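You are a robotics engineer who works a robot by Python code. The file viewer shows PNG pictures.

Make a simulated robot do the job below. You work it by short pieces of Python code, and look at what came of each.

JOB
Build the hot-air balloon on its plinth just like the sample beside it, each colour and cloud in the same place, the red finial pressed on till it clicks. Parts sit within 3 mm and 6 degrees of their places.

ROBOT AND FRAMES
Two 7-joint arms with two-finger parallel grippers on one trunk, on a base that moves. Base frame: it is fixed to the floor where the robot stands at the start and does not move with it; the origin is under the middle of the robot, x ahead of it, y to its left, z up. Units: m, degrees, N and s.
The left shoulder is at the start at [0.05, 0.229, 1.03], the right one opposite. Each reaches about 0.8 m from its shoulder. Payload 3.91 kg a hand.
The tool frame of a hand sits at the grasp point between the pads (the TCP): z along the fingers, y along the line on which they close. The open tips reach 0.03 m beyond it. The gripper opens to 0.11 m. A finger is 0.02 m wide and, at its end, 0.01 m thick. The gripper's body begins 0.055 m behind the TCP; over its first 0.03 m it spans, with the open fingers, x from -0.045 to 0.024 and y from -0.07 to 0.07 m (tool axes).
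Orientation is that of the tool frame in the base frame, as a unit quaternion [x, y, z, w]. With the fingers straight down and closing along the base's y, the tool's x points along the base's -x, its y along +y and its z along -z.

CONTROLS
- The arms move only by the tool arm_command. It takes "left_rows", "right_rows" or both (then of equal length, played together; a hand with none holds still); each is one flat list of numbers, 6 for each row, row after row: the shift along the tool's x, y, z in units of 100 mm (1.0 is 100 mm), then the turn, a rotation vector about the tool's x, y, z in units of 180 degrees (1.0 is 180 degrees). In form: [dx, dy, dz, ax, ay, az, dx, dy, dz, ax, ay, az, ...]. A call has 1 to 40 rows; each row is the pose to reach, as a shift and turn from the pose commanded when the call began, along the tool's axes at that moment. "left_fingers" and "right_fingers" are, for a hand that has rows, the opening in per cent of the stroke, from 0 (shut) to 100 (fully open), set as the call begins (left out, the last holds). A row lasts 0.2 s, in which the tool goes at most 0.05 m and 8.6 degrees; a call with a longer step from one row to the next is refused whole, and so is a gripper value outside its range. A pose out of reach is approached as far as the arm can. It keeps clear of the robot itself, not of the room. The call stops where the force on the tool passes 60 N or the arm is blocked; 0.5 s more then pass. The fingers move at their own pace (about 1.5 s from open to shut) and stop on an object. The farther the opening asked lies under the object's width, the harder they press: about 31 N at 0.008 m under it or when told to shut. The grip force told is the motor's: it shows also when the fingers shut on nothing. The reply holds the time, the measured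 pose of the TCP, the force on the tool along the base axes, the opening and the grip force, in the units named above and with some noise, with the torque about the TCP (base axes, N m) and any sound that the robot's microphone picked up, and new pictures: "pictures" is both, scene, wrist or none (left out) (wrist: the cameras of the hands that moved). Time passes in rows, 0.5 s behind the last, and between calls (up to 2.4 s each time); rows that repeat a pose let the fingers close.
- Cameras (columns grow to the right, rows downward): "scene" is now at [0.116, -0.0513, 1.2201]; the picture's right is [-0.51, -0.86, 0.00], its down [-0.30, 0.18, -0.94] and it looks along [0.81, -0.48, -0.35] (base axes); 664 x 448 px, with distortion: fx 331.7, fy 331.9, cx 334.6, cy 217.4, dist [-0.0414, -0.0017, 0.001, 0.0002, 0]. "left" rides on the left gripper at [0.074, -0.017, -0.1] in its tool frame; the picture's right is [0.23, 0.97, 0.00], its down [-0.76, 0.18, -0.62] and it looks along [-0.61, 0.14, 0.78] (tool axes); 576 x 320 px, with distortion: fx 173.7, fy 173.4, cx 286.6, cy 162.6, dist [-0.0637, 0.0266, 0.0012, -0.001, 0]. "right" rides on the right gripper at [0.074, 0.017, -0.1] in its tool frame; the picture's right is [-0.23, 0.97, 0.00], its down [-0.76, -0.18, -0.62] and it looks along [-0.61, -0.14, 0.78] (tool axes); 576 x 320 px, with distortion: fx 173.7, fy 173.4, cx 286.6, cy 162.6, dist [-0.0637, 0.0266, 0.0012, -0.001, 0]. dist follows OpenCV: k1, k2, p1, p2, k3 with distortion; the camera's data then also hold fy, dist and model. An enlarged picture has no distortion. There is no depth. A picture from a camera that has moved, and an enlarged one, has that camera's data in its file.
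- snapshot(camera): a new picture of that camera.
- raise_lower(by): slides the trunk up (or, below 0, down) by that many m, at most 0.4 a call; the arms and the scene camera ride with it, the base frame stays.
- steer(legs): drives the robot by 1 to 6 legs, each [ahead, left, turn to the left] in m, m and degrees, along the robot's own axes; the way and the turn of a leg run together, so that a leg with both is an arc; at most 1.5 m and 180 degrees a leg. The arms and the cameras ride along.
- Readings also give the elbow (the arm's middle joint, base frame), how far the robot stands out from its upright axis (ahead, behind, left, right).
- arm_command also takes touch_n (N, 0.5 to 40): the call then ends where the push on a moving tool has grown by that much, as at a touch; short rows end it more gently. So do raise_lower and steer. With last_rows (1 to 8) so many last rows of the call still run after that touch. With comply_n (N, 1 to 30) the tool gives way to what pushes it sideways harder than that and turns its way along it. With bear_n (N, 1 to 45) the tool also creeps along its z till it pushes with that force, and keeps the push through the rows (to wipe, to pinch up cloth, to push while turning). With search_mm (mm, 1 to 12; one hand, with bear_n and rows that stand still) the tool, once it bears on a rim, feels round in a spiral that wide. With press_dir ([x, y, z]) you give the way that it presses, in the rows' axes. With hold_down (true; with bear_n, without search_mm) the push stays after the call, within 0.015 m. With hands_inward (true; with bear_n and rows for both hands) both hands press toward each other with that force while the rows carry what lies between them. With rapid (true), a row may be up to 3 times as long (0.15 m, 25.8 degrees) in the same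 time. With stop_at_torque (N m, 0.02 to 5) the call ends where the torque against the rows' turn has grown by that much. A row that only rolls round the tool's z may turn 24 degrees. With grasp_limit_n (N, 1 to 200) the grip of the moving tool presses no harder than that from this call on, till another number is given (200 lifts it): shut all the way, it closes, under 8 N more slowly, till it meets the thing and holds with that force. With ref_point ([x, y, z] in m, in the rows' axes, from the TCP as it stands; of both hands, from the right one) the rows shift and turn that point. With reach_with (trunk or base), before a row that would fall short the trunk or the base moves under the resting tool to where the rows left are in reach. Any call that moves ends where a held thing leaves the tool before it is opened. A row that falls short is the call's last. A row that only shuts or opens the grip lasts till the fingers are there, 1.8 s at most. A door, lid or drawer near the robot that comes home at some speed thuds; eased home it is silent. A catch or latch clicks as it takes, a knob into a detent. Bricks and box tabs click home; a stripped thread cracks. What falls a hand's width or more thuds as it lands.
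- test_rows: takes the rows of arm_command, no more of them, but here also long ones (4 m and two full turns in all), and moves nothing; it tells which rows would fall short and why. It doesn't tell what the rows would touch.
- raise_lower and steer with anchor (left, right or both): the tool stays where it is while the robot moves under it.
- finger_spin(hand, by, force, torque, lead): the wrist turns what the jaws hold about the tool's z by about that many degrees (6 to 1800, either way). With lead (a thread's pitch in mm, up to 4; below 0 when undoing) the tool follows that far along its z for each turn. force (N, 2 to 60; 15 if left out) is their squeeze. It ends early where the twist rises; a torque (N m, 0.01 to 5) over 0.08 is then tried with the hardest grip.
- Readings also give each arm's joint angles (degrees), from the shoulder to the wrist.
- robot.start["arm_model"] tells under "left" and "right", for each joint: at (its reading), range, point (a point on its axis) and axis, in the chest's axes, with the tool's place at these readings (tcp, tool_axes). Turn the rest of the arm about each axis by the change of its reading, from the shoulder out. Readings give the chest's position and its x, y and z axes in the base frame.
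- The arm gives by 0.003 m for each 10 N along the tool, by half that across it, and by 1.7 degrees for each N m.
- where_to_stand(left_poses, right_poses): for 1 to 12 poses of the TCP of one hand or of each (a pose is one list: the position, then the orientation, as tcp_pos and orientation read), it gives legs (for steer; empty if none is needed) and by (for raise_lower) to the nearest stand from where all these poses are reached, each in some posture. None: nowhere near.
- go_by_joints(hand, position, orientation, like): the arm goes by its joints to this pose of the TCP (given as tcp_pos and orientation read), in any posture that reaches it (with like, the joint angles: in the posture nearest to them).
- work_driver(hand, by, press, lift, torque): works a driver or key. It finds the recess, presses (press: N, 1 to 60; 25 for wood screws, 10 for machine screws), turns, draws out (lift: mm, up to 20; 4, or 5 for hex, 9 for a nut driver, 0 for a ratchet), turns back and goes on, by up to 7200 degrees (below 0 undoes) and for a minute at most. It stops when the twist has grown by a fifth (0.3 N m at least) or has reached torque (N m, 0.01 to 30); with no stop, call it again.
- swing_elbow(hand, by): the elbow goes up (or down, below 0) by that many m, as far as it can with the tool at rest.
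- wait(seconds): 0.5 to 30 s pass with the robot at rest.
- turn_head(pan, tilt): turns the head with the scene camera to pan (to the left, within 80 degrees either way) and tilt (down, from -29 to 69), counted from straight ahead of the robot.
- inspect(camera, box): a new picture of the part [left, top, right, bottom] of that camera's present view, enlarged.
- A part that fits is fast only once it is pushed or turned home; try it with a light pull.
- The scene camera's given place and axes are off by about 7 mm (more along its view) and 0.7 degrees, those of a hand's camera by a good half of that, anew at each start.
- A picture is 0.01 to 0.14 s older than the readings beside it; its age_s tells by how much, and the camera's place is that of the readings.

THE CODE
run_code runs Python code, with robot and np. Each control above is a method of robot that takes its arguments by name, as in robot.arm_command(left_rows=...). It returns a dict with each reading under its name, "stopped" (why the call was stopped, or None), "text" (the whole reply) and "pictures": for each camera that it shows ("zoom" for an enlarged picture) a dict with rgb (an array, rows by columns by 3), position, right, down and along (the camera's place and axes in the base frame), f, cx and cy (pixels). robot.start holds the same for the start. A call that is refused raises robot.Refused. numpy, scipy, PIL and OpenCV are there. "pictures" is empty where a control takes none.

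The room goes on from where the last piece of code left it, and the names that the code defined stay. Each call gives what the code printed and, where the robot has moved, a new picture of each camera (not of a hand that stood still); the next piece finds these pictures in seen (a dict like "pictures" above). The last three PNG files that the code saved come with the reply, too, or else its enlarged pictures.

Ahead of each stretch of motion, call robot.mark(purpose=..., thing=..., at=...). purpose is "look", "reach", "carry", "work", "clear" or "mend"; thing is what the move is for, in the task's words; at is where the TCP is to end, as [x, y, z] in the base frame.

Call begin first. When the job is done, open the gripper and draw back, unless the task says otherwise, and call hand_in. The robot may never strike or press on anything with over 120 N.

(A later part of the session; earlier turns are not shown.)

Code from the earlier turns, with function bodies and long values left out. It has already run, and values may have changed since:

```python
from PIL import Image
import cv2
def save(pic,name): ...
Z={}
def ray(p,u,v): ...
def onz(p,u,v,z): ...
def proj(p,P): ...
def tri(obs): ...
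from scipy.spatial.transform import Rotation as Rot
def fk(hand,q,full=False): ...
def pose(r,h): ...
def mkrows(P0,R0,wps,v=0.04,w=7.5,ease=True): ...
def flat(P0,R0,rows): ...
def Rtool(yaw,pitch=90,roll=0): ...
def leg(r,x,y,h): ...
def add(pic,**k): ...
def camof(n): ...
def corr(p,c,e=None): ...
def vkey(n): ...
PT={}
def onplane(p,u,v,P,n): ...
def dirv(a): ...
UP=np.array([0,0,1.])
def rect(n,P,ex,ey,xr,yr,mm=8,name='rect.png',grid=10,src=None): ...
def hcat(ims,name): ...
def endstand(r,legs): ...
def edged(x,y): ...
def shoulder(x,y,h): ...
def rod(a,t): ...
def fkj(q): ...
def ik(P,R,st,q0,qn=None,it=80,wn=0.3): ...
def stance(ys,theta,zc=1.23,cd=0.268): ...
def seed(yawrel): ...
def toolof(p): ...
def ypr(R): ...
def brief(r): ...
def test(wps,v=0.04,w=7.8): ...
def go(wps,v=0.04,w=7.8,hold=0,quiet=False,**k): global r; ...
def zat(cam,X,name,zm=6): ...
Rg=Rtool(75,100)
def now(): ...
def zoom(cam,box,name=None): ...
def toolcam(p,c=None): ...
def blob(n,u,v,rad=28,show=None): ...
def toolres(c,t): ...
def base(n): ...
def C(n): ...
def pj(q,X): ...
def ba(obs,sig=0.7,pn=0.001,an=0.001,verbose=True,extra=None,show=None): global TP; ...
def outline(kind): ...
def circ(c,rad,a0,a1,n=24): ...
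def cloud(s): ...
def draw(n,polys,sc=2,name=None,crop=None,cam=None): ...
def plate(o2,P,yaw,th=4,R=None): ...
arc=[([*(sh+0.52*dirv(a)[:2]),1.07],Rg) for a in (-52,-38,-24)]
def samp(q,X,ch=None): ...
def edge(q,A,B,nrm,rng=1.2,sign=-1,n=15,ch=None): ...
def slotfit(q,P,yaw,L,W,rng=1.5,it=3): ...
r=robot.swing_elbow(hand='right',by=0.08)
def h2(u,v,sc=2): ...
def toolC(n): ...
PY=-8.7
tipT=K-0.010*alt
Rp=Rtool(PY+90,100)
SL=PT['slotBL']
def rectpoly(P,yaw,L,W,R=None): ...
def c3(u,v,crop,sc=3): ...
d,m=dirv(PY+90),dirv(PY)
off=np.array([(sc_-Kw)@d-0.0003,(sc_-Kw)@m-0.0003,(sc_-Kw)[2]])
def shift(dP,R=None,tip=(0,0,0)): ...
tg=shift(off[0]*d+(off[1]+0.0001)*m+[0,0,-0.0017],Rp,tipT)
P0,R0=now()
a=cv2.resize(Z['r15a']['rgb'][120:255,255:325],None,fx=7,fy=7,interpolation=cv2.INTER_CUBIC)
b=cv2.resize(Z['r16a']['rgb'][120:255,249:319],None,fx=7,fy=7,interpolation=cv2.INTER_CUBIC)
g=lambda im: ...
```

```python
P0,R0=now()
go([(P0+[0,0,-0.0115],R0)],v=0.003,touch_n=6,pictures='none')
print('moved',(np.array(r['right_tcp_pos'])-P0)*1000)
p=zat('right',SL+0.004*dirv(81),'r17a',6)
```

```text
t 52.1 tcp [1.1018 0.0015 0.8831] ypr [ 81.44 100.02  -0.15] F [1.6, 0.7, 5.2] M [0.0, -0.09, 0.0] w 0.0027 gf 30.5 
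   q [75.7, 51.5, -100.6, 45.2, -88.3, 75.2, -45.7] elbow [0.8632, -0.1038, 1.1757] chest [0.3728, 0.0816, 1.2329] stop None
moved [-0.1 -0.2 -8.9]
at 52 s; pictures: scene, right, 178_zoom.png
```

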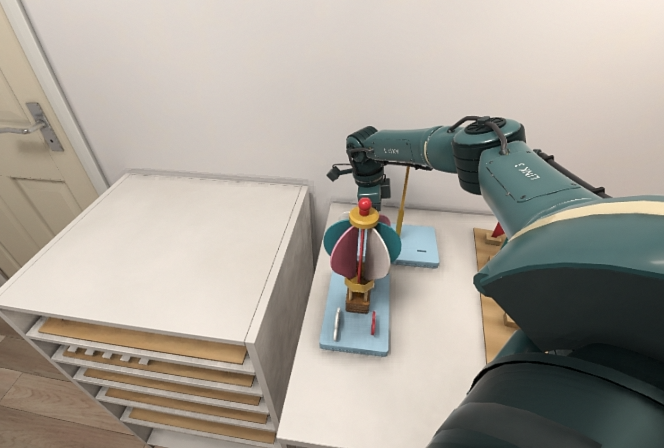

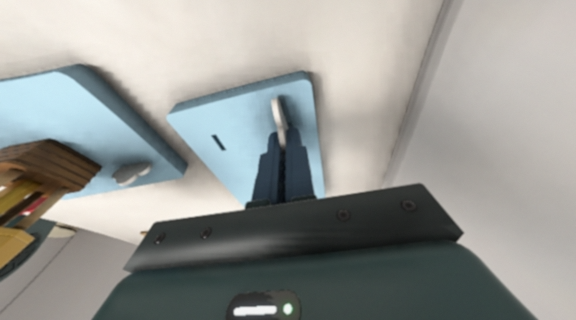

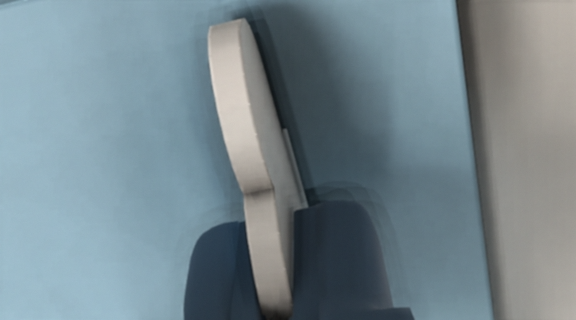

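```python
def go(wps,v=0.04,w=7.8,hold=0,pre=0,quiet=False,**k):
    global r
    P0,R0=now(); rows=[(P0,R0)]*pre+mkrows(P0,R0,wps,v,w); rows+= [rows[-1]]*hold
    while rows:
        n=len(rows) if len(rows)<=40 else (len(rows)+1)//2 if len(rows)<=80 else 40
        part,rows=rows[:n],rows[n:]
        r=robot.arm_command(right_rows=flat(P0,R0,part),**k); P0,R0=part[-1]
        if r['stopped']: break
    if not quiet:
        brief(r); print('   err mm',((np.array(r['right_tcp_pos'])-wps[-1][0])*1000).round(1),'ypr',ypr(now()[1]).round(2))
    return r
hx,e=tri([(C('s0c'),192,251),(C('s7b'),232,266),(C('s4c'),250,306)]); print(hx)
HC=np.array([hx[0]+0.0005,hx[1],0.8372]); GH=HC+[0,0,0.014]-0.004*dirv(75)-Rg.apply([0,0,0.03])
P0,R0=now()
up1=[(P0+[0,0,0.06],R0)]
w3=[(P0+[0,0.003,0.22],Rp),([1.10,-0.02,1.135],Rp),([1.09,-0.15,1.125],Rp)]+arc[:0:-1]+[([0.84,-0.45,1.045],Rg),(GH+[0,0,0.11],Rg),(GH+[0,0,0.045],Rg)]
assert test(up1+w3+[(GH,Rg)])
robot.mark(purpose="clear", thing="large cloud", at=[float(x) for x in up1[0][0]])
go(up1,pre=2,v=0.025,right_fingers=14,pictures='none')
p=zat('right',SL,'r18a',3)
robot.mark(purpose="reach", thing="heart", at=[float(x) for x in GH])
go(w3,pictures='none')
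p=zat('right',HC+[0,0,0.015],'r19a',6)
p=zat('right',PT['cap'],'r19b',6)
```

```text
[ 0.79535617 -0.47127994  0.87209693]
27 every row is in reach
t 54.3 tcp [1.1019 0.0017 0.9439] ypr [81.9  99.96 -0.44] F [-0.3, 0.6, -1.3] M [0.01, 0.0, 0.03] w 0.0157 gf 0.0 
   q [82.8, 55.7, -99.9, 52.3, -90.2, 82.5, -44.0] elbow [0.8625, -0.1206, 1.2035] chest [0.3733, 0.0816, 1.2328] stop None
   err mm [0.1 0.2 0.8] ypr [ 81.65 100.03  -0.45]
t 59.5 tcp [ 0.7971 -0.4692  0.9246] ypr [7.508e+01 1.003e+02 4.000e-02] F [0.5, -0.7, -0.3] M [0.02, 0.01, 0.03] w 0.0157 gf 0.0 
   q [104.4, 142.6, -108.2, 88.1, -111.7, 81.2, -84.7] elbow [0.5193, -0.3595, 1.1643] chest [0.3729, 0.083, 1.2303] stop None
   err mm [ 0.9  0.9 -1.1] ypr [ 75.07 100.27   0.15]
at 60 s; pictures: scene, right, 187_zoom.png, 192_zoom.png, 194_zoom.png
```

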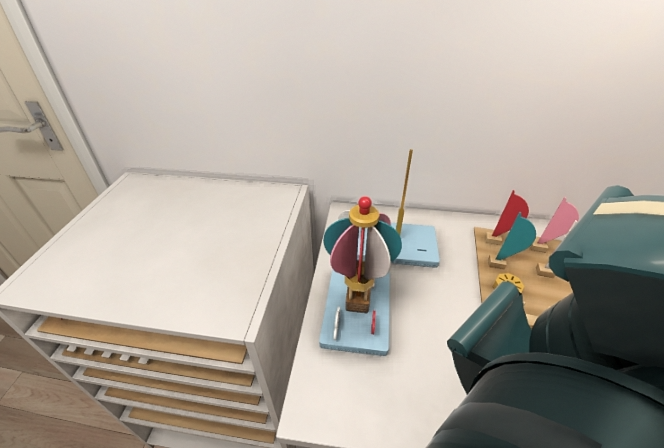

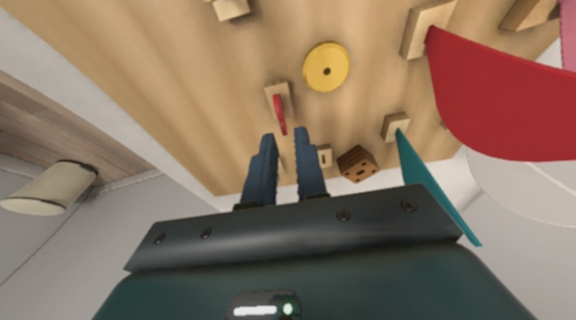

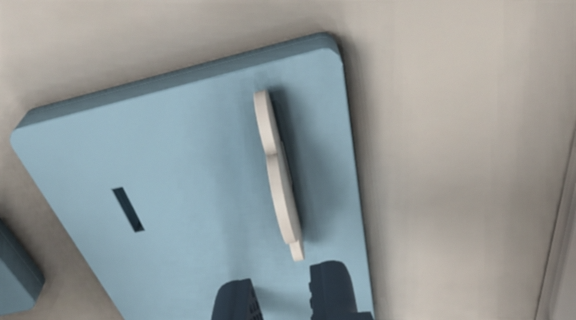

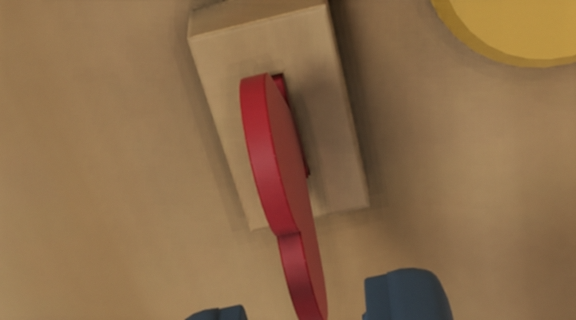

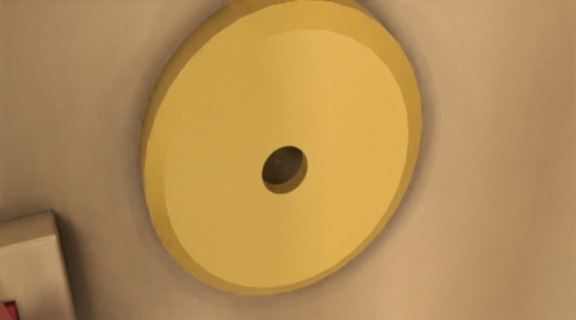

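```python
add('r19b',cap=(284.7,170))
zs=0.8372
cs=np.array([onz(C('r19a'),u,v,zs) for u,v in [(188,36),(327,5),(370,207),(250,230)]]); print(cs.mean(0),[np.linalg.norm(cs[i]-cs[i-1]).round(4) for i in range(4)],np.degrees(np.arctan2(*(cs[0]+cs[1]-cs[2]-cs[3])[[1,0]])))
nt=onz(C('r19a'),289,235,zs+0.0335); print(nt, onz(C('r19b'),284.7,170,PT['cap'][2]),PT['cap'])
HC=np.array([*(0.5*(cs.mean(0)+nt))[:2],zs]); GH=HC+[0,0,0.014]-0.004*dirv(75)-Rg.apply([0,0,0.03])
robot.mark(purpose="reach", thing="heart", at=[float(x) for x in GH])
go([(GH,Rg)],v=0.02,pictures='none')
p=zat('right',HC+[0,0,0.010]+0.004*dirv(75),'r20a',6)
Pq,Rq=toolC('r20a'); print(Rq.inv().apply(HC-Pq)*1000)
draw('r20a',[(np.vstack([cs,cs[:1]]),(0,255,0)),([nt],(0,255,0))],sc=2,name='a.png')
```

```text
[ 0.79378289 -0.47074101  0.8372    ] [np.float64(0.0398), np.float64(0.024), np.float64(0.04), np.float64(0.0241)] 74.42660938000286
[ 0.79376604 -0.47055976  0.8707    ] [ 0.84884299 -0.46330994  0.83824431] [ 0.84981588 -0.46414845  0.83824431]
t 60.8 tcp [ 0.7959 -0.4698  0.8802] ypr [75.05 99.93 -0.25] F [-0.1, 0.4, -0.2] M [-0.02, 0.04, 0.0] w 0.0157 gf 0.0 
   q [97.7, 138.0, -118.8, 84.0, -104.3, 67.2, -82.1] elbow [0.5386, -0.3651, 1.1909] chest [0.3734, 0.0816, 1.2295] stop None
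   err mm [ 1.8 -0.3 -0.5] ypr [74.92 99.85 -0.15]
[ 6.00055643 -1.71695834 42.60617845]
at 61 s; pictures: scene, right, a.png
```

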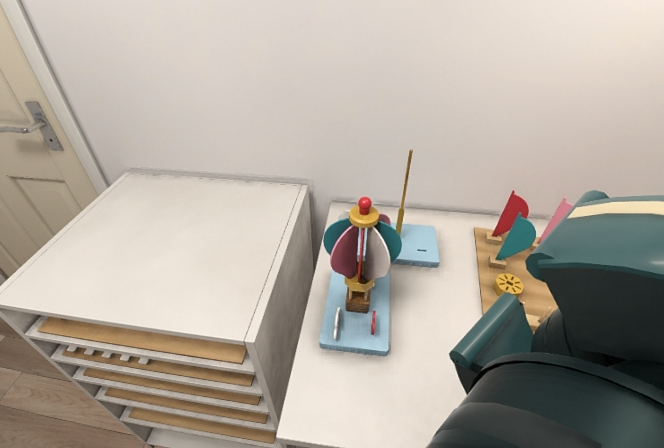

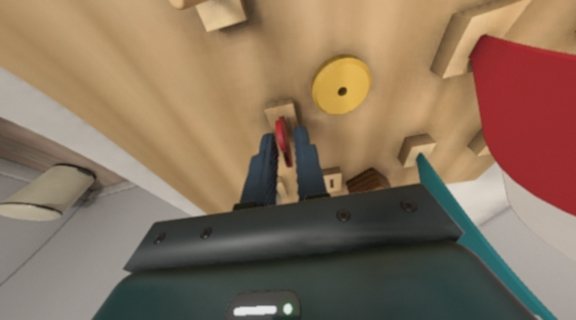

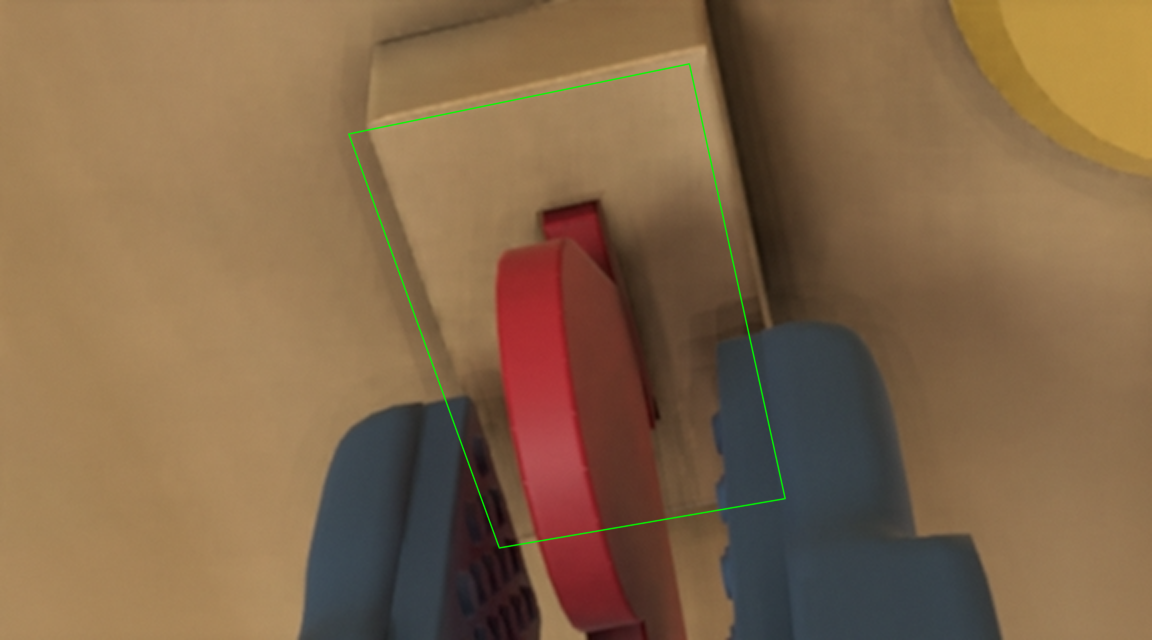

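```python
c1,c2=onz(C('r20a'),*h2(368,122),zs),onz(C('r20a'),*h2(706,45),zs); print(np.linalg.norm(c1-c2))
HC2=(c1+c2)/2-0.020*dirv(74.7); o=Rq.inv().apply(HC2-Pq); print(o*1000)
go([shift(o[1]*dirv(-15),Rg)],right_fingers=0,hold=2,pictures='none')
p=zat('right',HC+[0,0,0.010]+0.004*dirv(75),'r21a',6)
Image.fromarray(cv2.resize(Z['r21a']['rgb'],None,fx=2,fy=2,interpolation=cv2.INTER_CUBIC)).save('b.png')
```

```text
0.023745319332304848
[ 6.6213628  -0.09510066 42.49405388]
t 61.4 tcp [ 0.7956 -0.4698  0.8802] ypr [75.04 99.86 -0.34] F [-0.3, -0.2, -0.2] M [-0.01, 0.0, -0.02] w 0.0029 gf 30.9 
   q [97.8, 138.1, -118.8, 84.1, -104.4, 67.3, -82.1] elbow [0.5391, -0.3669, 1.1905] chest [0.3733, 0.0816, 1.2296] stop None
   err mm [-0.2 -0.   0. ] ypr [74.9  99.85 -0.18]
at 61 s; pictures: scene, right, b.png
```

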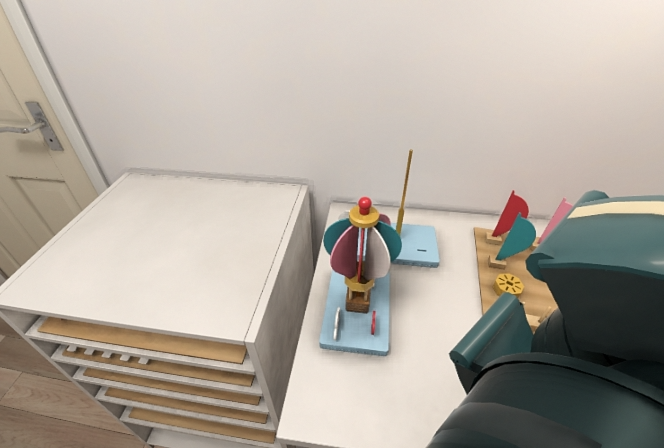

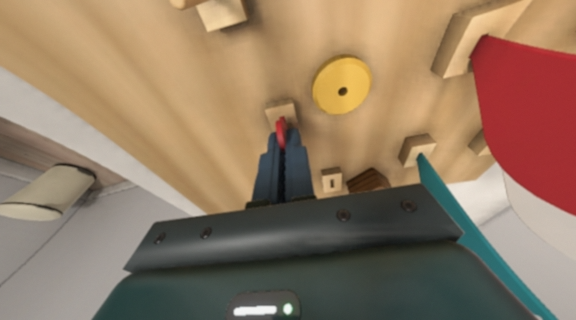

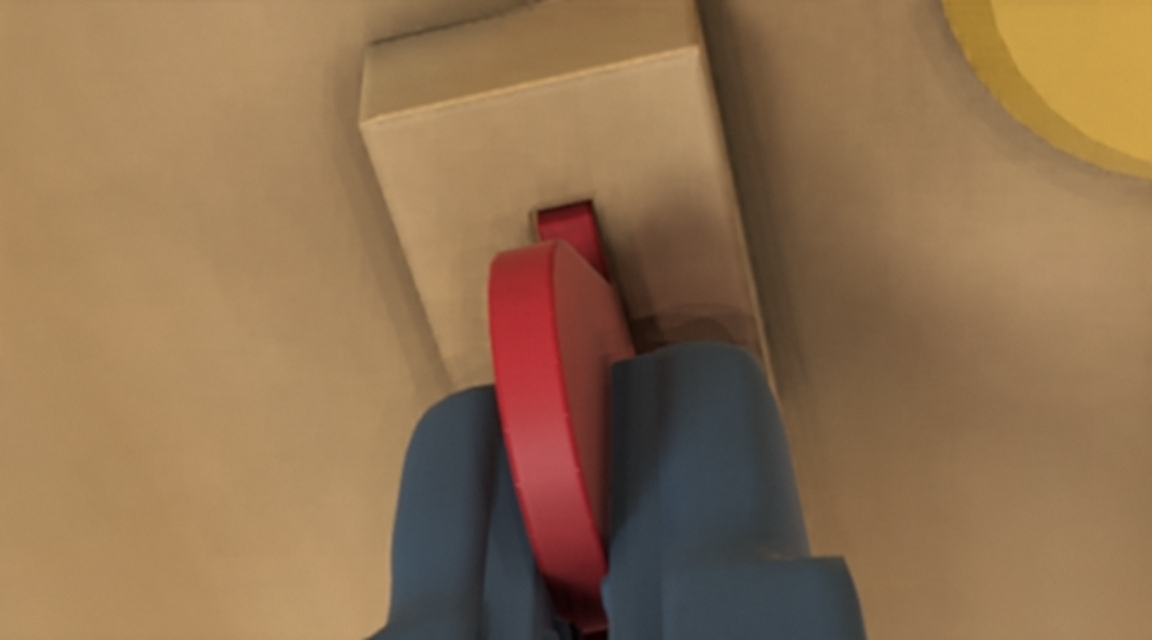

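```python
Pg,Rq=now(); upt=Rq.inv().apply(UP); alt=Rq.inv().apply(dirv(75)); upt[1]=0; alt[1]=0
tipT=np.array([o[0],0,o[2]])-0.0088*upt
SL=np.array([1.037,0.007,0.8395]); T=SL+[0,0,0.0045]-Rp.apply(tipT)
w2=[(Pg+[0,0,0.03],Rg),(Pg+[0,0,0.12],Rg),([0.87,-0.44,1.07],Rg)]+arc[1:]+[([1.05,-0.14,1.15],Rp),([1.04,-0.02,1.16],Rp),(T+[0,0.002,0.21],Rp),(T+[0,0,0.03],Rp),(T,Rp)]
assert test(w2)
robot.mark(purpose="carry", thing="heart", at=[float(x) for x in T+[0,0,-0.014]])
go(w2,hold=1,pictures='none')
p=zat('right',SL+0.004*dirv(81),'r22a',6)
def big(n,crop,sc,name='b.png',gam=0.7):
    im=cv2.resize(Z[n]['rgb'][crop[1]:crop[3],crop[0]:crop[2]],None,fx=sc,fy=sc,interpolation=cv2.INTER_CUBIC)
    im=np.clip((im/255.)**gam*255,0,255).astype(np.uint8)
    if name: Image.fromarray(im).save(name)
    return im
big('r22a',(190,60,390,260),4);
```

```text
27 every row is in reach
t 67.2 tcp [1.0341 0.006  0.8958] ypr [ 81.16 100.3    0.39] F [-0.6, 0.8, 2.2] M [0.0, -0.04, 0.02] w 0.0029 gf 30.9 
   q [72.2, 63.9, -92.2, 74.1, -98.2, 79.1, -28.3] elbow [0.8485, -0.1682, 1.1828] chest [0.3726, 0.0828, 1.2313] stop None
   err mm [-3.  -1.9  0. ] ypr [ 80.93 100.27   0.43]
at 67 s; pictures: scene, right, b.png
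```

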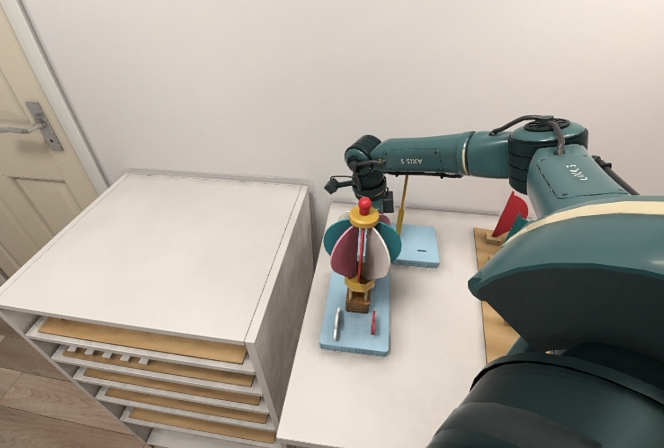

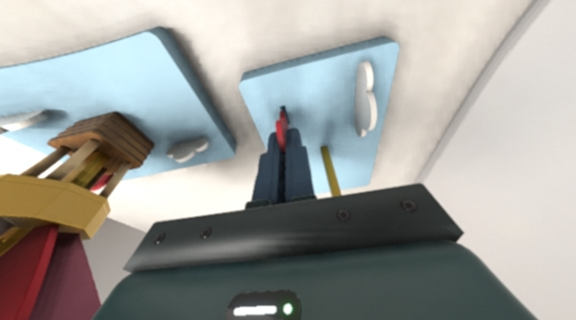

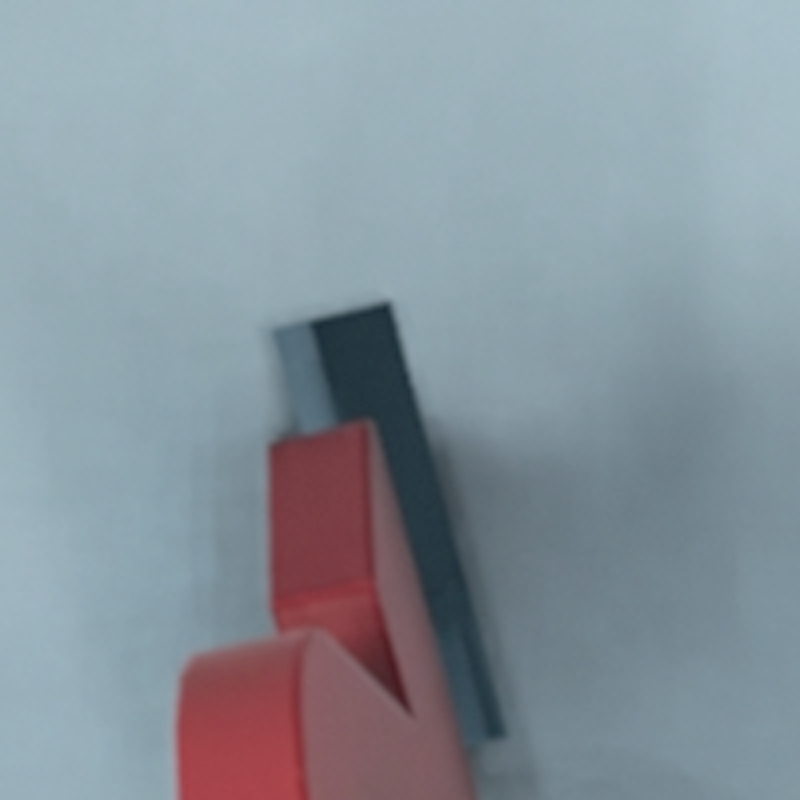

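```python
def taboff(n,crop,sc,slot,tab,zp,tipT,upt,yaw,clear=0.0003):
    """slot, tab: the (+x,+y) corners in the enlarged crop"""
    Pq,Rq=toolC(n); s=onz(C(n),*c3(*slot,crop,sc),zp); K=onplane(toolcam(Z[n]),*c3(*tab,crop,sc),tipT,upt); Kw=Pq+Rq.apply(K)
    d,m=dirv(yaw),dirv(yaw-90); off=np.array([(s-Kw)@d-clear,(s-Kw)@m-clear,(s-Kw)[2]])
    print('corner in tool',(K*1000).round(2),'along, across, z',(off*1000).round(2)); return off,K
cr=(190,60)
for z in (0.8385,0.8395,0.8405):
    a,b,c=[onz(C('r22a'),*c3(u,v,cr,4),z) for u,v in [(272,329),(390,301),(505,738)]]; print(z,np.linalg.norm(a-b),np.linalg.norm(b-c),np.degrees(np.arctan2(*(b-c)[[1,0]])))
off,K=taboff('r22a',cr,4,(390,301),(374,419),0.8395,tipT,upt,PY+90); print((tipT+0.01*alt)*1000)
d,m=dirv(PY+90),dirv(PY)
P0,R0=now(); Rn=Rot.from_euler('z',0.35,degrees=True)*R0
go([shift(off[0]*d+off[1]*m+[0,0,off[2]+0.0015],Rn,tipT)],hold=1,pictures='none')
p=zat('right',SL+0.004*dirv(81),'r23a',6); big('r23a',(190,60,390,260),4);
```

```text
0.8385 0.004725281166095299 0.021105342932960822 81.00482196933389
0.8395 0.004691832046252359 0.020955943326825682 81.004821969334
0.8405 0.004658382926409417 0.020806543720690556 81.00482196933412
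corner in tool [18.19  2.61 49.42] along, across, z [ 1.79  1.03 -4.45]
[17.97954385  0.         49.453336  ]
t 67.7 tcp [1.0346 0.0059 0.8954] ypr [ 81.72 100.47   0.35] F [-1.8, -2.4, 8.7] M [-0.07, 0.11, 0.04] w 0.0029 gf 30.8 
   q [72.1, 63.5, -92.2, 73.7, -98.3, 79.2, -28.8] elbow [0.8458, -0.1687, 1.1822] chest [0.373, 0.082, 1.2319] stop None
   err mm [-0.8 -1.7  2.6] ypr [ 81.42 100.44   0.5 ]
at 68 s; pictures: scene, b.png
```

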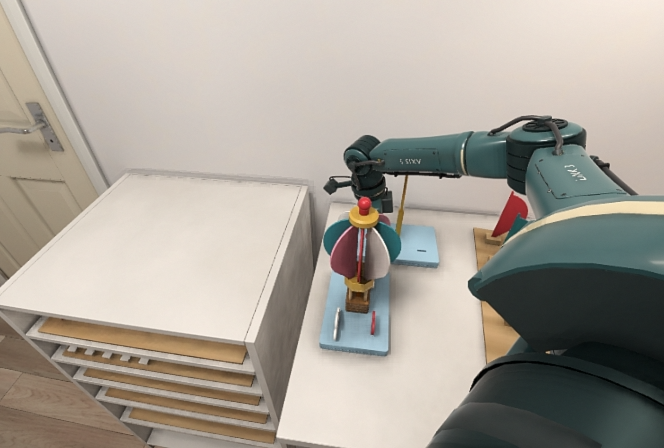

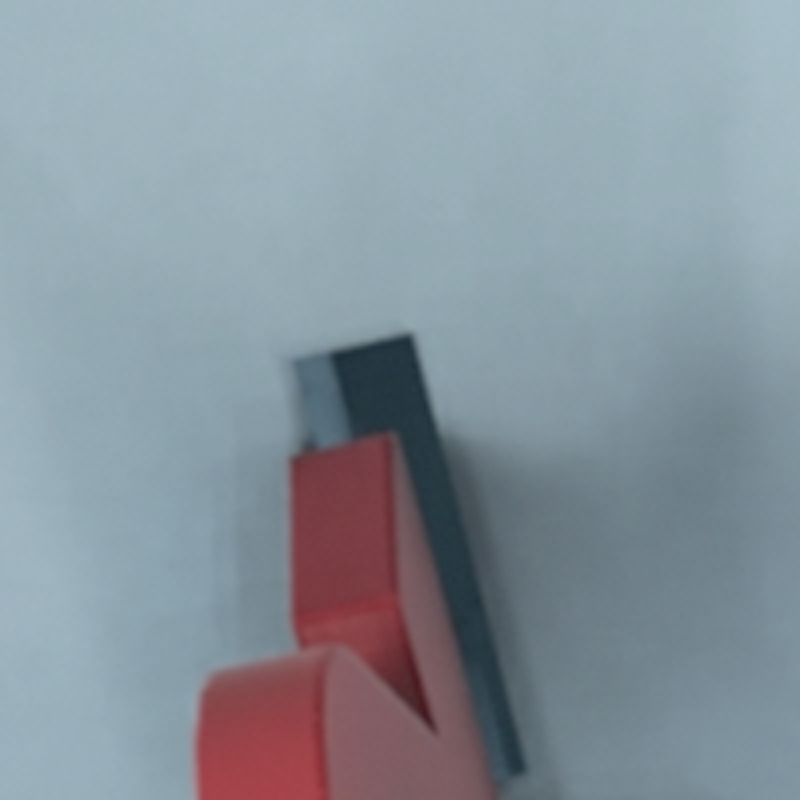

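```python
tipT=tipT-0.0017*upt
for n,s_,t_ in (('r22a',(390,301),(374,419)),('r23a',(412,333),(398,432))):
    Pq,Rq=toolC(n); zc=(Pq+Rq.apply(tipT))[2]; off,K=taboff(n,cr,4,s_,t_,zc,tipT,upt,PY+90); print(zc,(toolof(Z[n])[0]-Z[n]['tcp'])*1000)
    if n=='r22a': off22=off
# commanded so far since r22a: (1.79 along, 1.03 across, -2.95 z)
dP=(off22[0]-0.00179)*d+(off22[1]-0.00103)*m+np.array([0,0,0.00295+0.0012]); print(dP*1000)
P0,R0=now()
robot.mark(purpose="carry", thing="heart", at=[float(x) for x in T+[0,0,-0.010]])
rows=[(P0+[0,0,0.0042],R0),(P0+dP,R0),(P0+dP,R0)]
r=robot.arm_command(right_rows=flat(P0,R0,rows),pictures='none'); brief(r)
p=zat('right',SL+0.004*dirv(81),'r24a',6); big('r24a',(190,60,390,260),4);
```

```text
corner in tool [17.48  2.42 51.27] along, across, z [4.42 1.49 0.05]
0.8423081768326036 [-0.84063781 -1.0364252  -0.22540972]
corner in tool [17.47  2.43 51.27] along, across, z [3.64 1.17 0.07]
0.8419121024574283 [-0.74418748 -0.64473066  1.31391872]
[0.85355014 2.53462857 4.15      ]
t 68.4 tcp [1.0352 0.0113 0.8962] ypr [ 81.65 100.3    0.35] F [0.7, -0.7, 0.5] M [0.01, -0.01, 0.0] w 0.0029 gf 31.1 
   q [72.4, 63.2, -92.1, 73.7, -98.3, 79.4, -28.6] elbow [0.8494, -0.1651, 1.1837] chest [0.3728, 0.0828, 1.232] stop None
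at 68 s; pictures: scene, right, b.png
```

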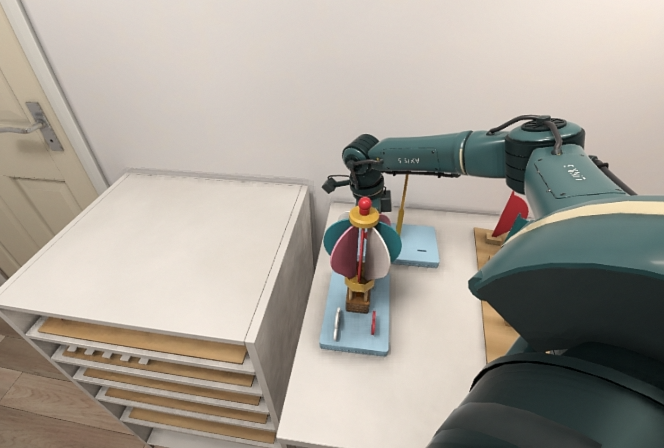

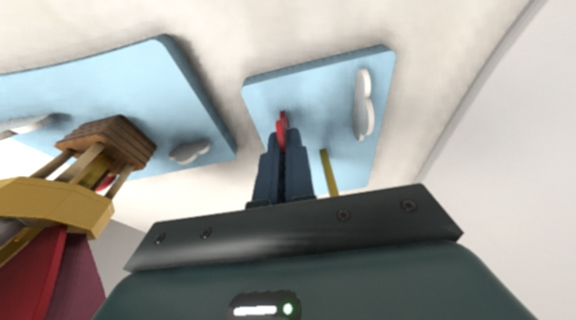

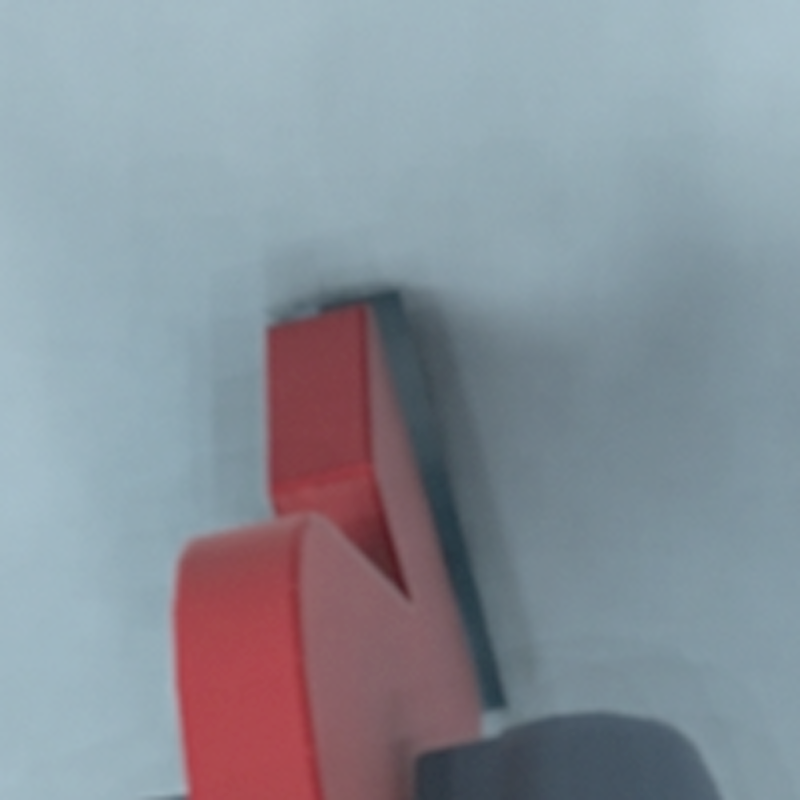

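```python
Pq,Rq=toolC('r24a'); zc=(Pq+Rq.apply(tipT))[2]-0.0008
off,K=taboff('r24a',cr,4,(400,290),(371,303),zc,tipT,upt,PY+90)
go([shift(off[0]*d+off[1]*m)],hold=1,pictures='none')
p=zat('right',SL+0.004*dirv(81),'r25a',6); big('r25a',(190,60,390,260),4);
```

```text
corner in tool [17.41  2.34 51.28] along, across, z [-0.49  0.84 -0.75]
t 68.9 tcp [1.0374 0.0113 0.8951] ypr [ 81.8  100.23   0.25] F [0.0, -0.3, 0.5] M [0.02, 0.0, -0.05] w 0.0029 gf 30.8 
   q [72.3, 63.1, -92.1, 73.3, -98.3, 79.3, -28.9] elbow [0.8469, -0.1636, 1.1808] chest [0.373, 0.0828, 1.2321] stop None
   err mm [ 1.4  0.6 -1.1] ypr [ 81.57 100.09   0.4 ]
at 69 s; pictures: scene, b.png
```

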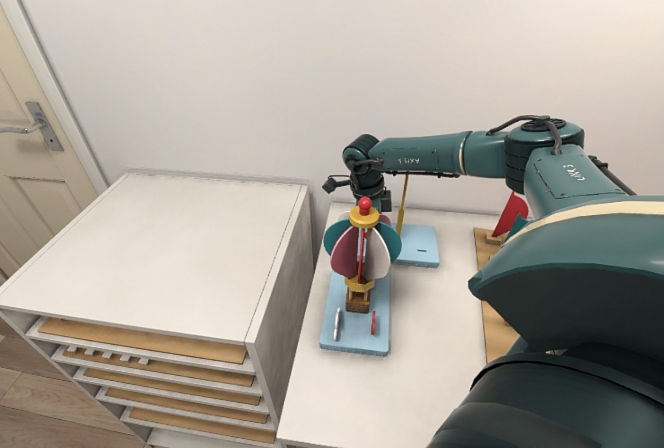

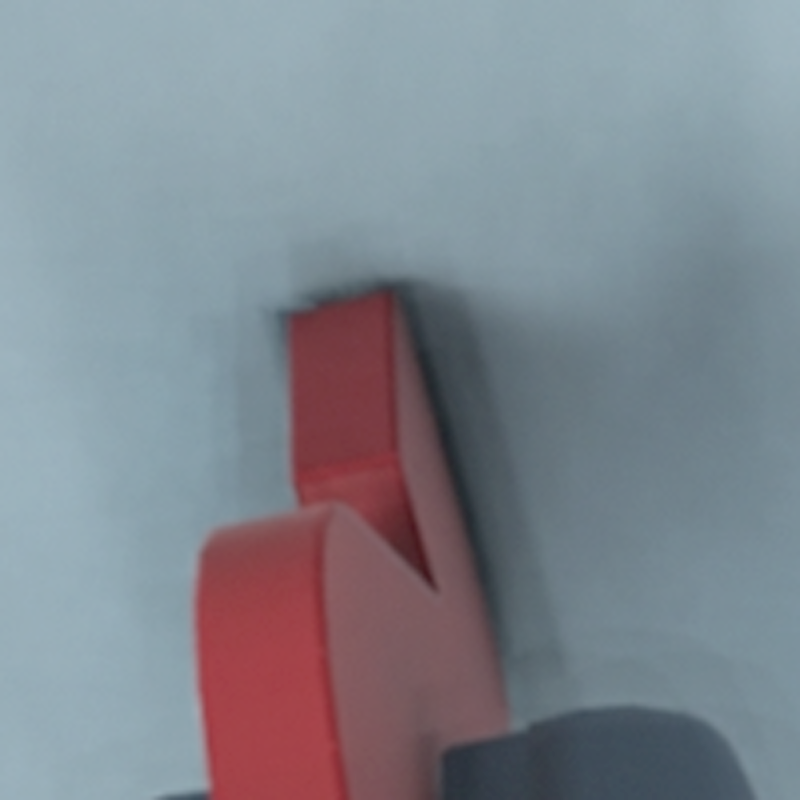

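```python
P0,R0=now()
go([(P0-0.0002*m-0.0001*d+[0,0,-0.0005],R0),(P0-0.0002*m-0.0001*d+[0,0,-0.013],R0)],v=0.003,touch_n=5,pictures='none')
print('moved',(np.array(r['right_tcp_pos'])-P0)*1000)
p=zat('right',SL+0.004*dirv(81),'r26a',6); big('r26a',(190,60,390,260),4);
```

```text
t 70.1 tcp [1.0374 0.0118 0.8951] ypr [ 81.81 100.22   0.41] F [0.0, -0.4, 1.0] M [0.01, 0.01, 0.01] w 0.0029 gf 31.1 
   q [72.2, 63.1, -92.0, 73.2, -98.3, 79.3, -28.9] elbow [0.8489, -0.1652, 1.1832] chest [0.3728, 0.0828, 1.232] stop stopped in row 4 (right hand): the force on the tool changed by as much as was asked; the commanded pose now lies on the row's line, as far along as the tool got
   > stopped in row 4 (right hand): the force on the tool changed by as much as was asked; the commanded pose now lies on the row's line, as far along as the tool got
   err mm [ 0.2  0.6 13. ] ypr [ 81.53 100.11   0.43]
moved [0.  0.5 0. ]
at 70 s; pictures: scene, b.png
```

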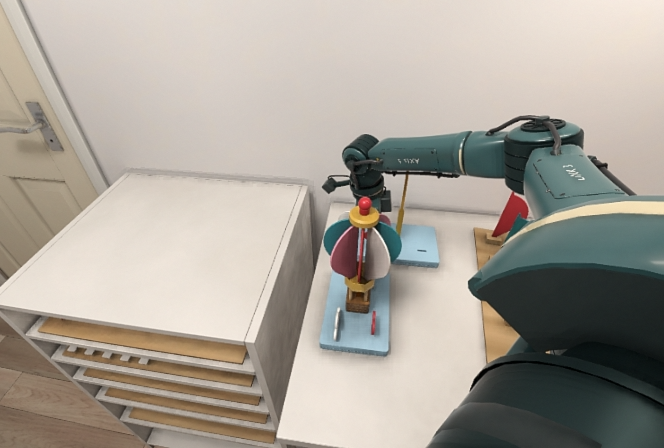

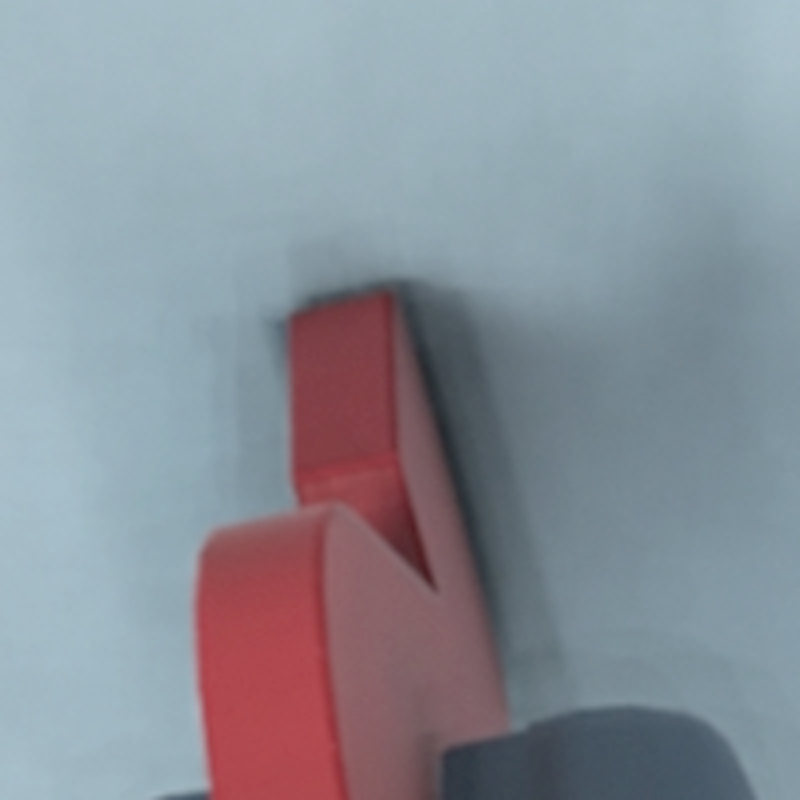

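```python
P0,R0=now(); pd=[float(x) for x in R0.inv().apply([0,0,-1])]
robot.mark(purpose="work", thing="heart", at=[float(x) for x in P0+[0,0,-0.010]])
r=robot.arm_command(right_rows=[0.0]*6*3,bear_n=6,search_mm=1.5,press_dir=pd,pictures='none'); brief(r)
print('moved',(np.array(r['right_tcp_pos'])-P0)*1000)
p=zat('right',SL+0.004*dirv(81),'r27a',6); big('r27a',(190,60,390,260),4);
```

```text
t 86.0 tcp [1.0358 0.0102 0.8832] ypr [ 81.9  100.79   0.52] F [0.3, -0.6, 0.3] M [-0.03, 0.01, -0.02] w 0.0029 gf 30.7 
   q [69.7, 62.2, -90.3, 72.1, -99.6, 78.8, -29.1] elbow [0.8459, -0.1623, 1.1735] chest [0.373, 0.0828, 1.2319] stop stopped in row 3 (right hand): it sank and bears again, or is held from two sides; the commanded pose is now the measured one
   > the right tool went since the first touch: [-0.0015, -0.0013, -0.0119]
   > stopped in row 3 (right hand): it sank and bears again, or is held from two sides; the commanded pose is now the measured one
moved [ -1.6  -1.6 -11.9]
at 86 s; pictures: scene, right, b.png
```

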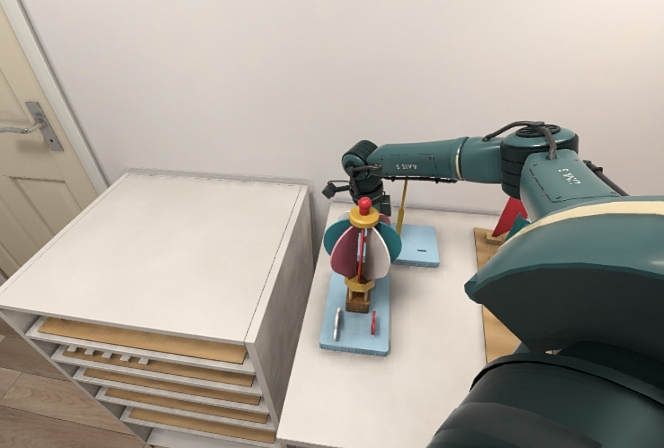

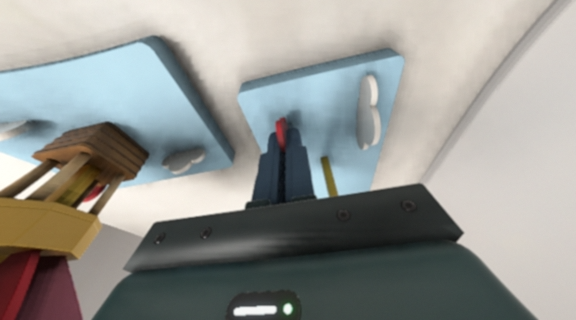

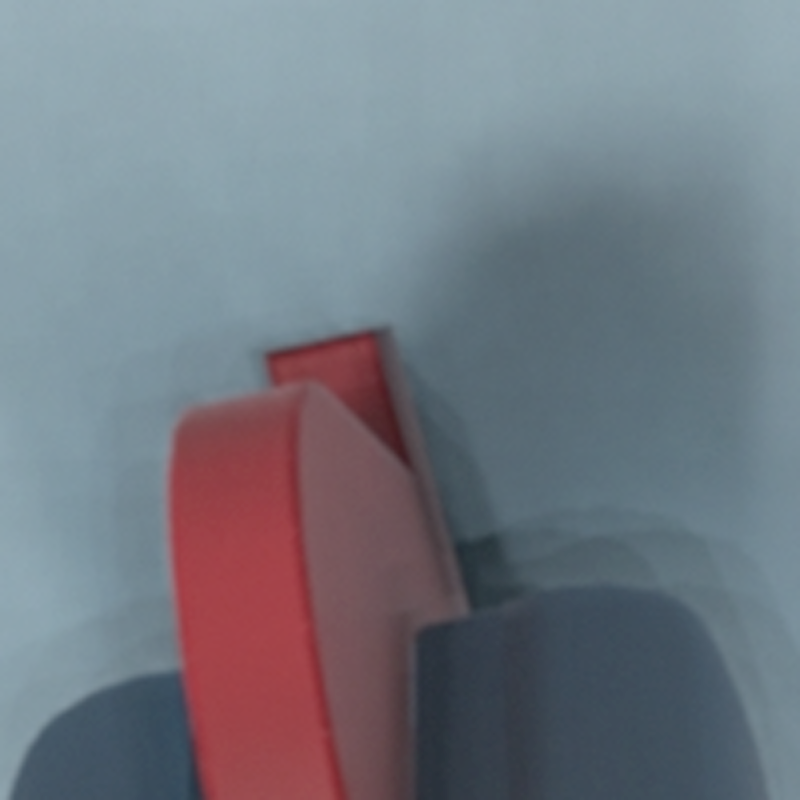

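```python
P0,R0=now()
up1=[(P0+[0,0,0.06],R0),(P0+[0,0.003,0.21],Rp),([1.02,-0.05,1.135],Rtool(70,95))]
robot.mark(purpose="clear", thing="heart", at=[1.02,-0.05,1.135])
go(up1,pre=2,v=0.035,right_fingers=14,pictures='both')
ch=np.array(r['chest position']); hd=np.degrees(np.arctan2(r['chest axes'][0][1],r['chest axes'][0][0])); sh=np.array(shoulder(ch[0],ch[1],hd)); print(sh,hd)
for D in (0.58,0.59,0.595,0.60,0.605):
    print(D,end=' '); test([([*(sh+D*dirv(-12)[:2]),1.05],Rtool(0,90))])
p=zat('right',PT['mfoot']+[0,0.02,0],'r28a',2)
```

```text
t 89.1 tcp [ 1.0226 -0.0508  1.1328] ypr [70.28 95.    0.13] F [0.6, -0.3, -0.5] M [0.0, 0.01, 0.01] w 0.0158 gf 0.1 
   q [92.2, 78.2, -75.9, 85.0, -93.2, 110.7, -23.6] elbow [0.8187, -0.2334, 1.2392] chest [0.373, 0.0828, 1.2321] stop None
   err mm [ 2.6 -0.8 -2.2] ypr [70.08 94.94  0.16]
[ 0.55992045 -0.05862753] 40.57146474817442
0.58 11 every row is in reach
0.59 11 every row is in reach
0.595 11 every row is in reach
0.6 11 every row is in reach
0.605 11 every row is in reach
at 89 s; pictures: scene, right, 265_zoom.png
```

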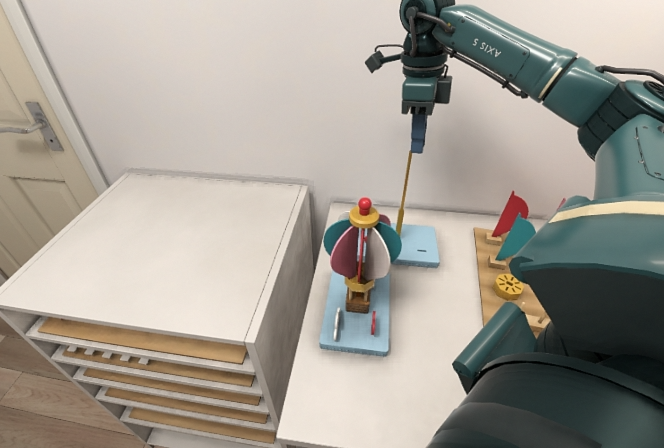

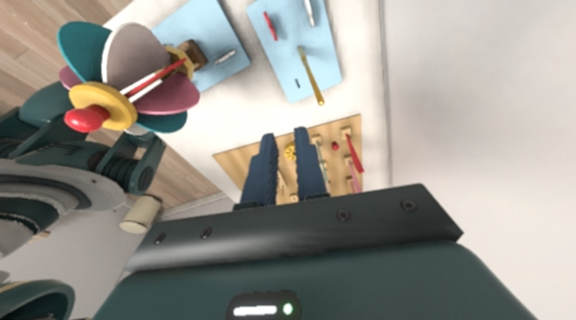

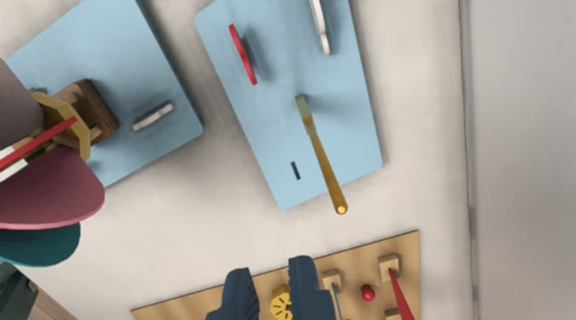

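```python
p=zat('right',PT['mfoot']+[0.003,0,0.03],'r28b',6); p=zat('right',PT['mtop']+[0.003,0,-0.01],'r28c',6); p=zat('right',PT['slotR'],'r28d',6)
P,yw,L,W=slotfit(C('r28d'),PT['slotR'],PY+90,20.6,4.6,rng=2.2); print(P,yw,L,W)
hcat([Z['r28b']['rgb'],Z['r28c']['rgb']],'a.png')
robot.mark(purpose="reach", thing="stance for the small cloud and the balloon", at=[0.997,-0.217,1.133])
x0,y0,h0=r['robot x, y, heading']
r=robot.steer(legs=[leg(r,x0-0.026,y0-0.166,h0)]); brief(r)
ch=np.array(r['chest position']); hd=np.degrees(np.arctan2(r['chest axes'][0][1],r['chest axes'][0][0])); sh=np.array(shoulder(ch[0],ch[1],hd)); print(sh,hd,r['robot x, y, heading'])
```

```text
[ 1.02486233 -0.10452933  0.83960497] 81.38783205852798 20.60999999999997 4.564999999999973
t 90.6 tcp [ 0.9955 -0.2189  1.1332] ypr [7.028e+01 9.493e+01 3.000e-02] F [0.4, -1.0, 0.4] M [0.06, -0.03, 0.01] w 0.0158 gf 0.2 
   q [92.1, 78.2, -76.0, 85.0, -93.2, 110.7, -23.7] elbow [0.793, -0.3986, 1.2432] chest [0.3464, -0.0873, 1.232] stop None
[ 0.5335105 -0.228476 ] 40.64852684546014 [0.3481, -0.0868, 40.4]
at 91 s; pictures: scene, right, left, a.png
```

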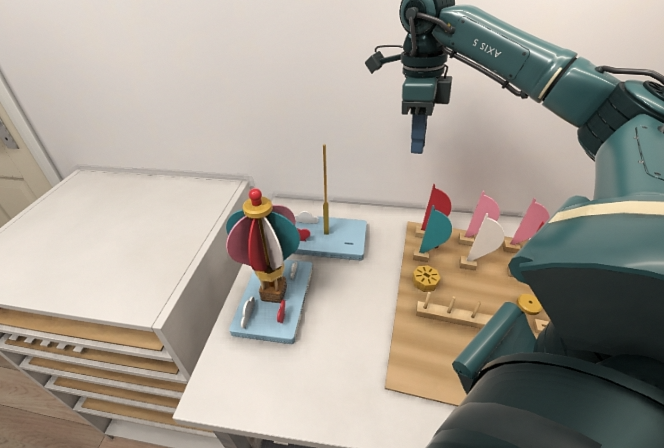

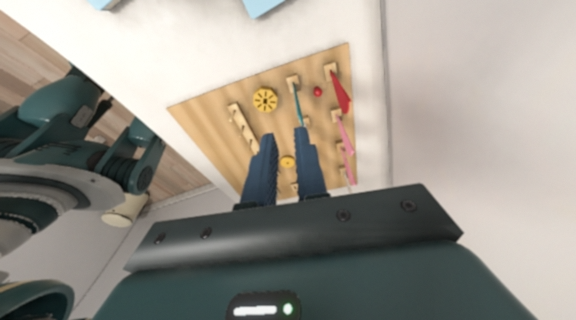

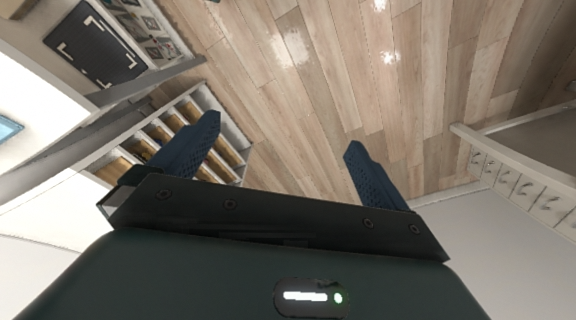

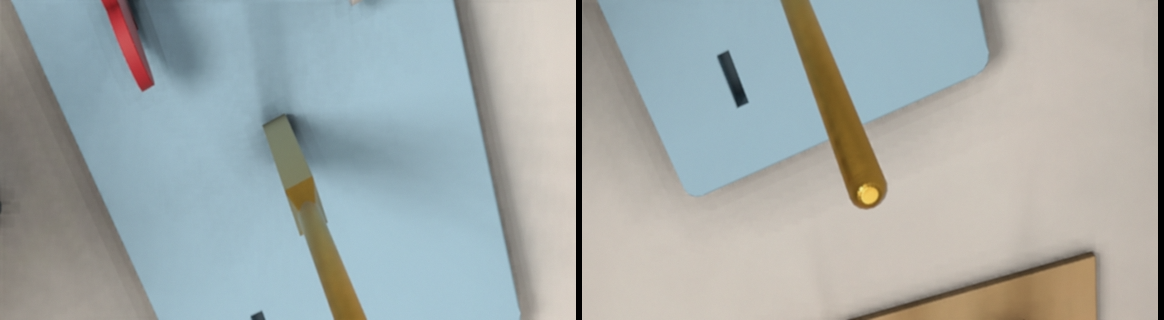

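```python
add('r28d',slotR=pj(C('r28d'),P)[0]); add('r28c',mtip=(868-582,194))
p=zoom('scene',[285,185,395,265],'s29a'); p=zoom('scene',[270,135,380,209],'s29b'); p=zoom('scene',[400,255,510,329],'s29c')
p=zat('right',PT['col'],'r29a',6); p=zat('right',[1.025,-0.30,0.84],'r29b',6); p=zat('right',[0.825,-0.31,0.86],'r29c',5)
hcat([Z['s29a']['rgb'],Z['s29b']['rgb']],'a.png'); hcat([Z['r29a']['rgb'],Z['r29b']['rgb']],'b.png'); hcat([Z['s29c']['rgb'],Z['r29c']['rgb']],'c.png')
sx,e=tri([(C('s0c'),483,278),(C('s7b'),528,296),(C('s4c'),433,363)]); print(sx)
Rs=Rtool(-105,100); SC=np.array([sx[0],sx[1],0.8372]); GS=SC+[0,0,0.011]-0.004*dirv(-105)-Rs.apply([0,0,0.03])
w4=[([0.93,-0.36,1.10],Rtool(10,95)),([0.80,-0.52,1.04],Rtool(-60,97)),(GS+[0,0,0.10],Rtool(-100,100)),(GS+[0,0,0.04],Rs)]
test(w4+[(GS,Rs)])
```

```text
[ 0.73352416 -0.56255742  0.86470745]
26 every row is in reach
at 91 s; pictures: scene, a.png, b.png, c.png
```

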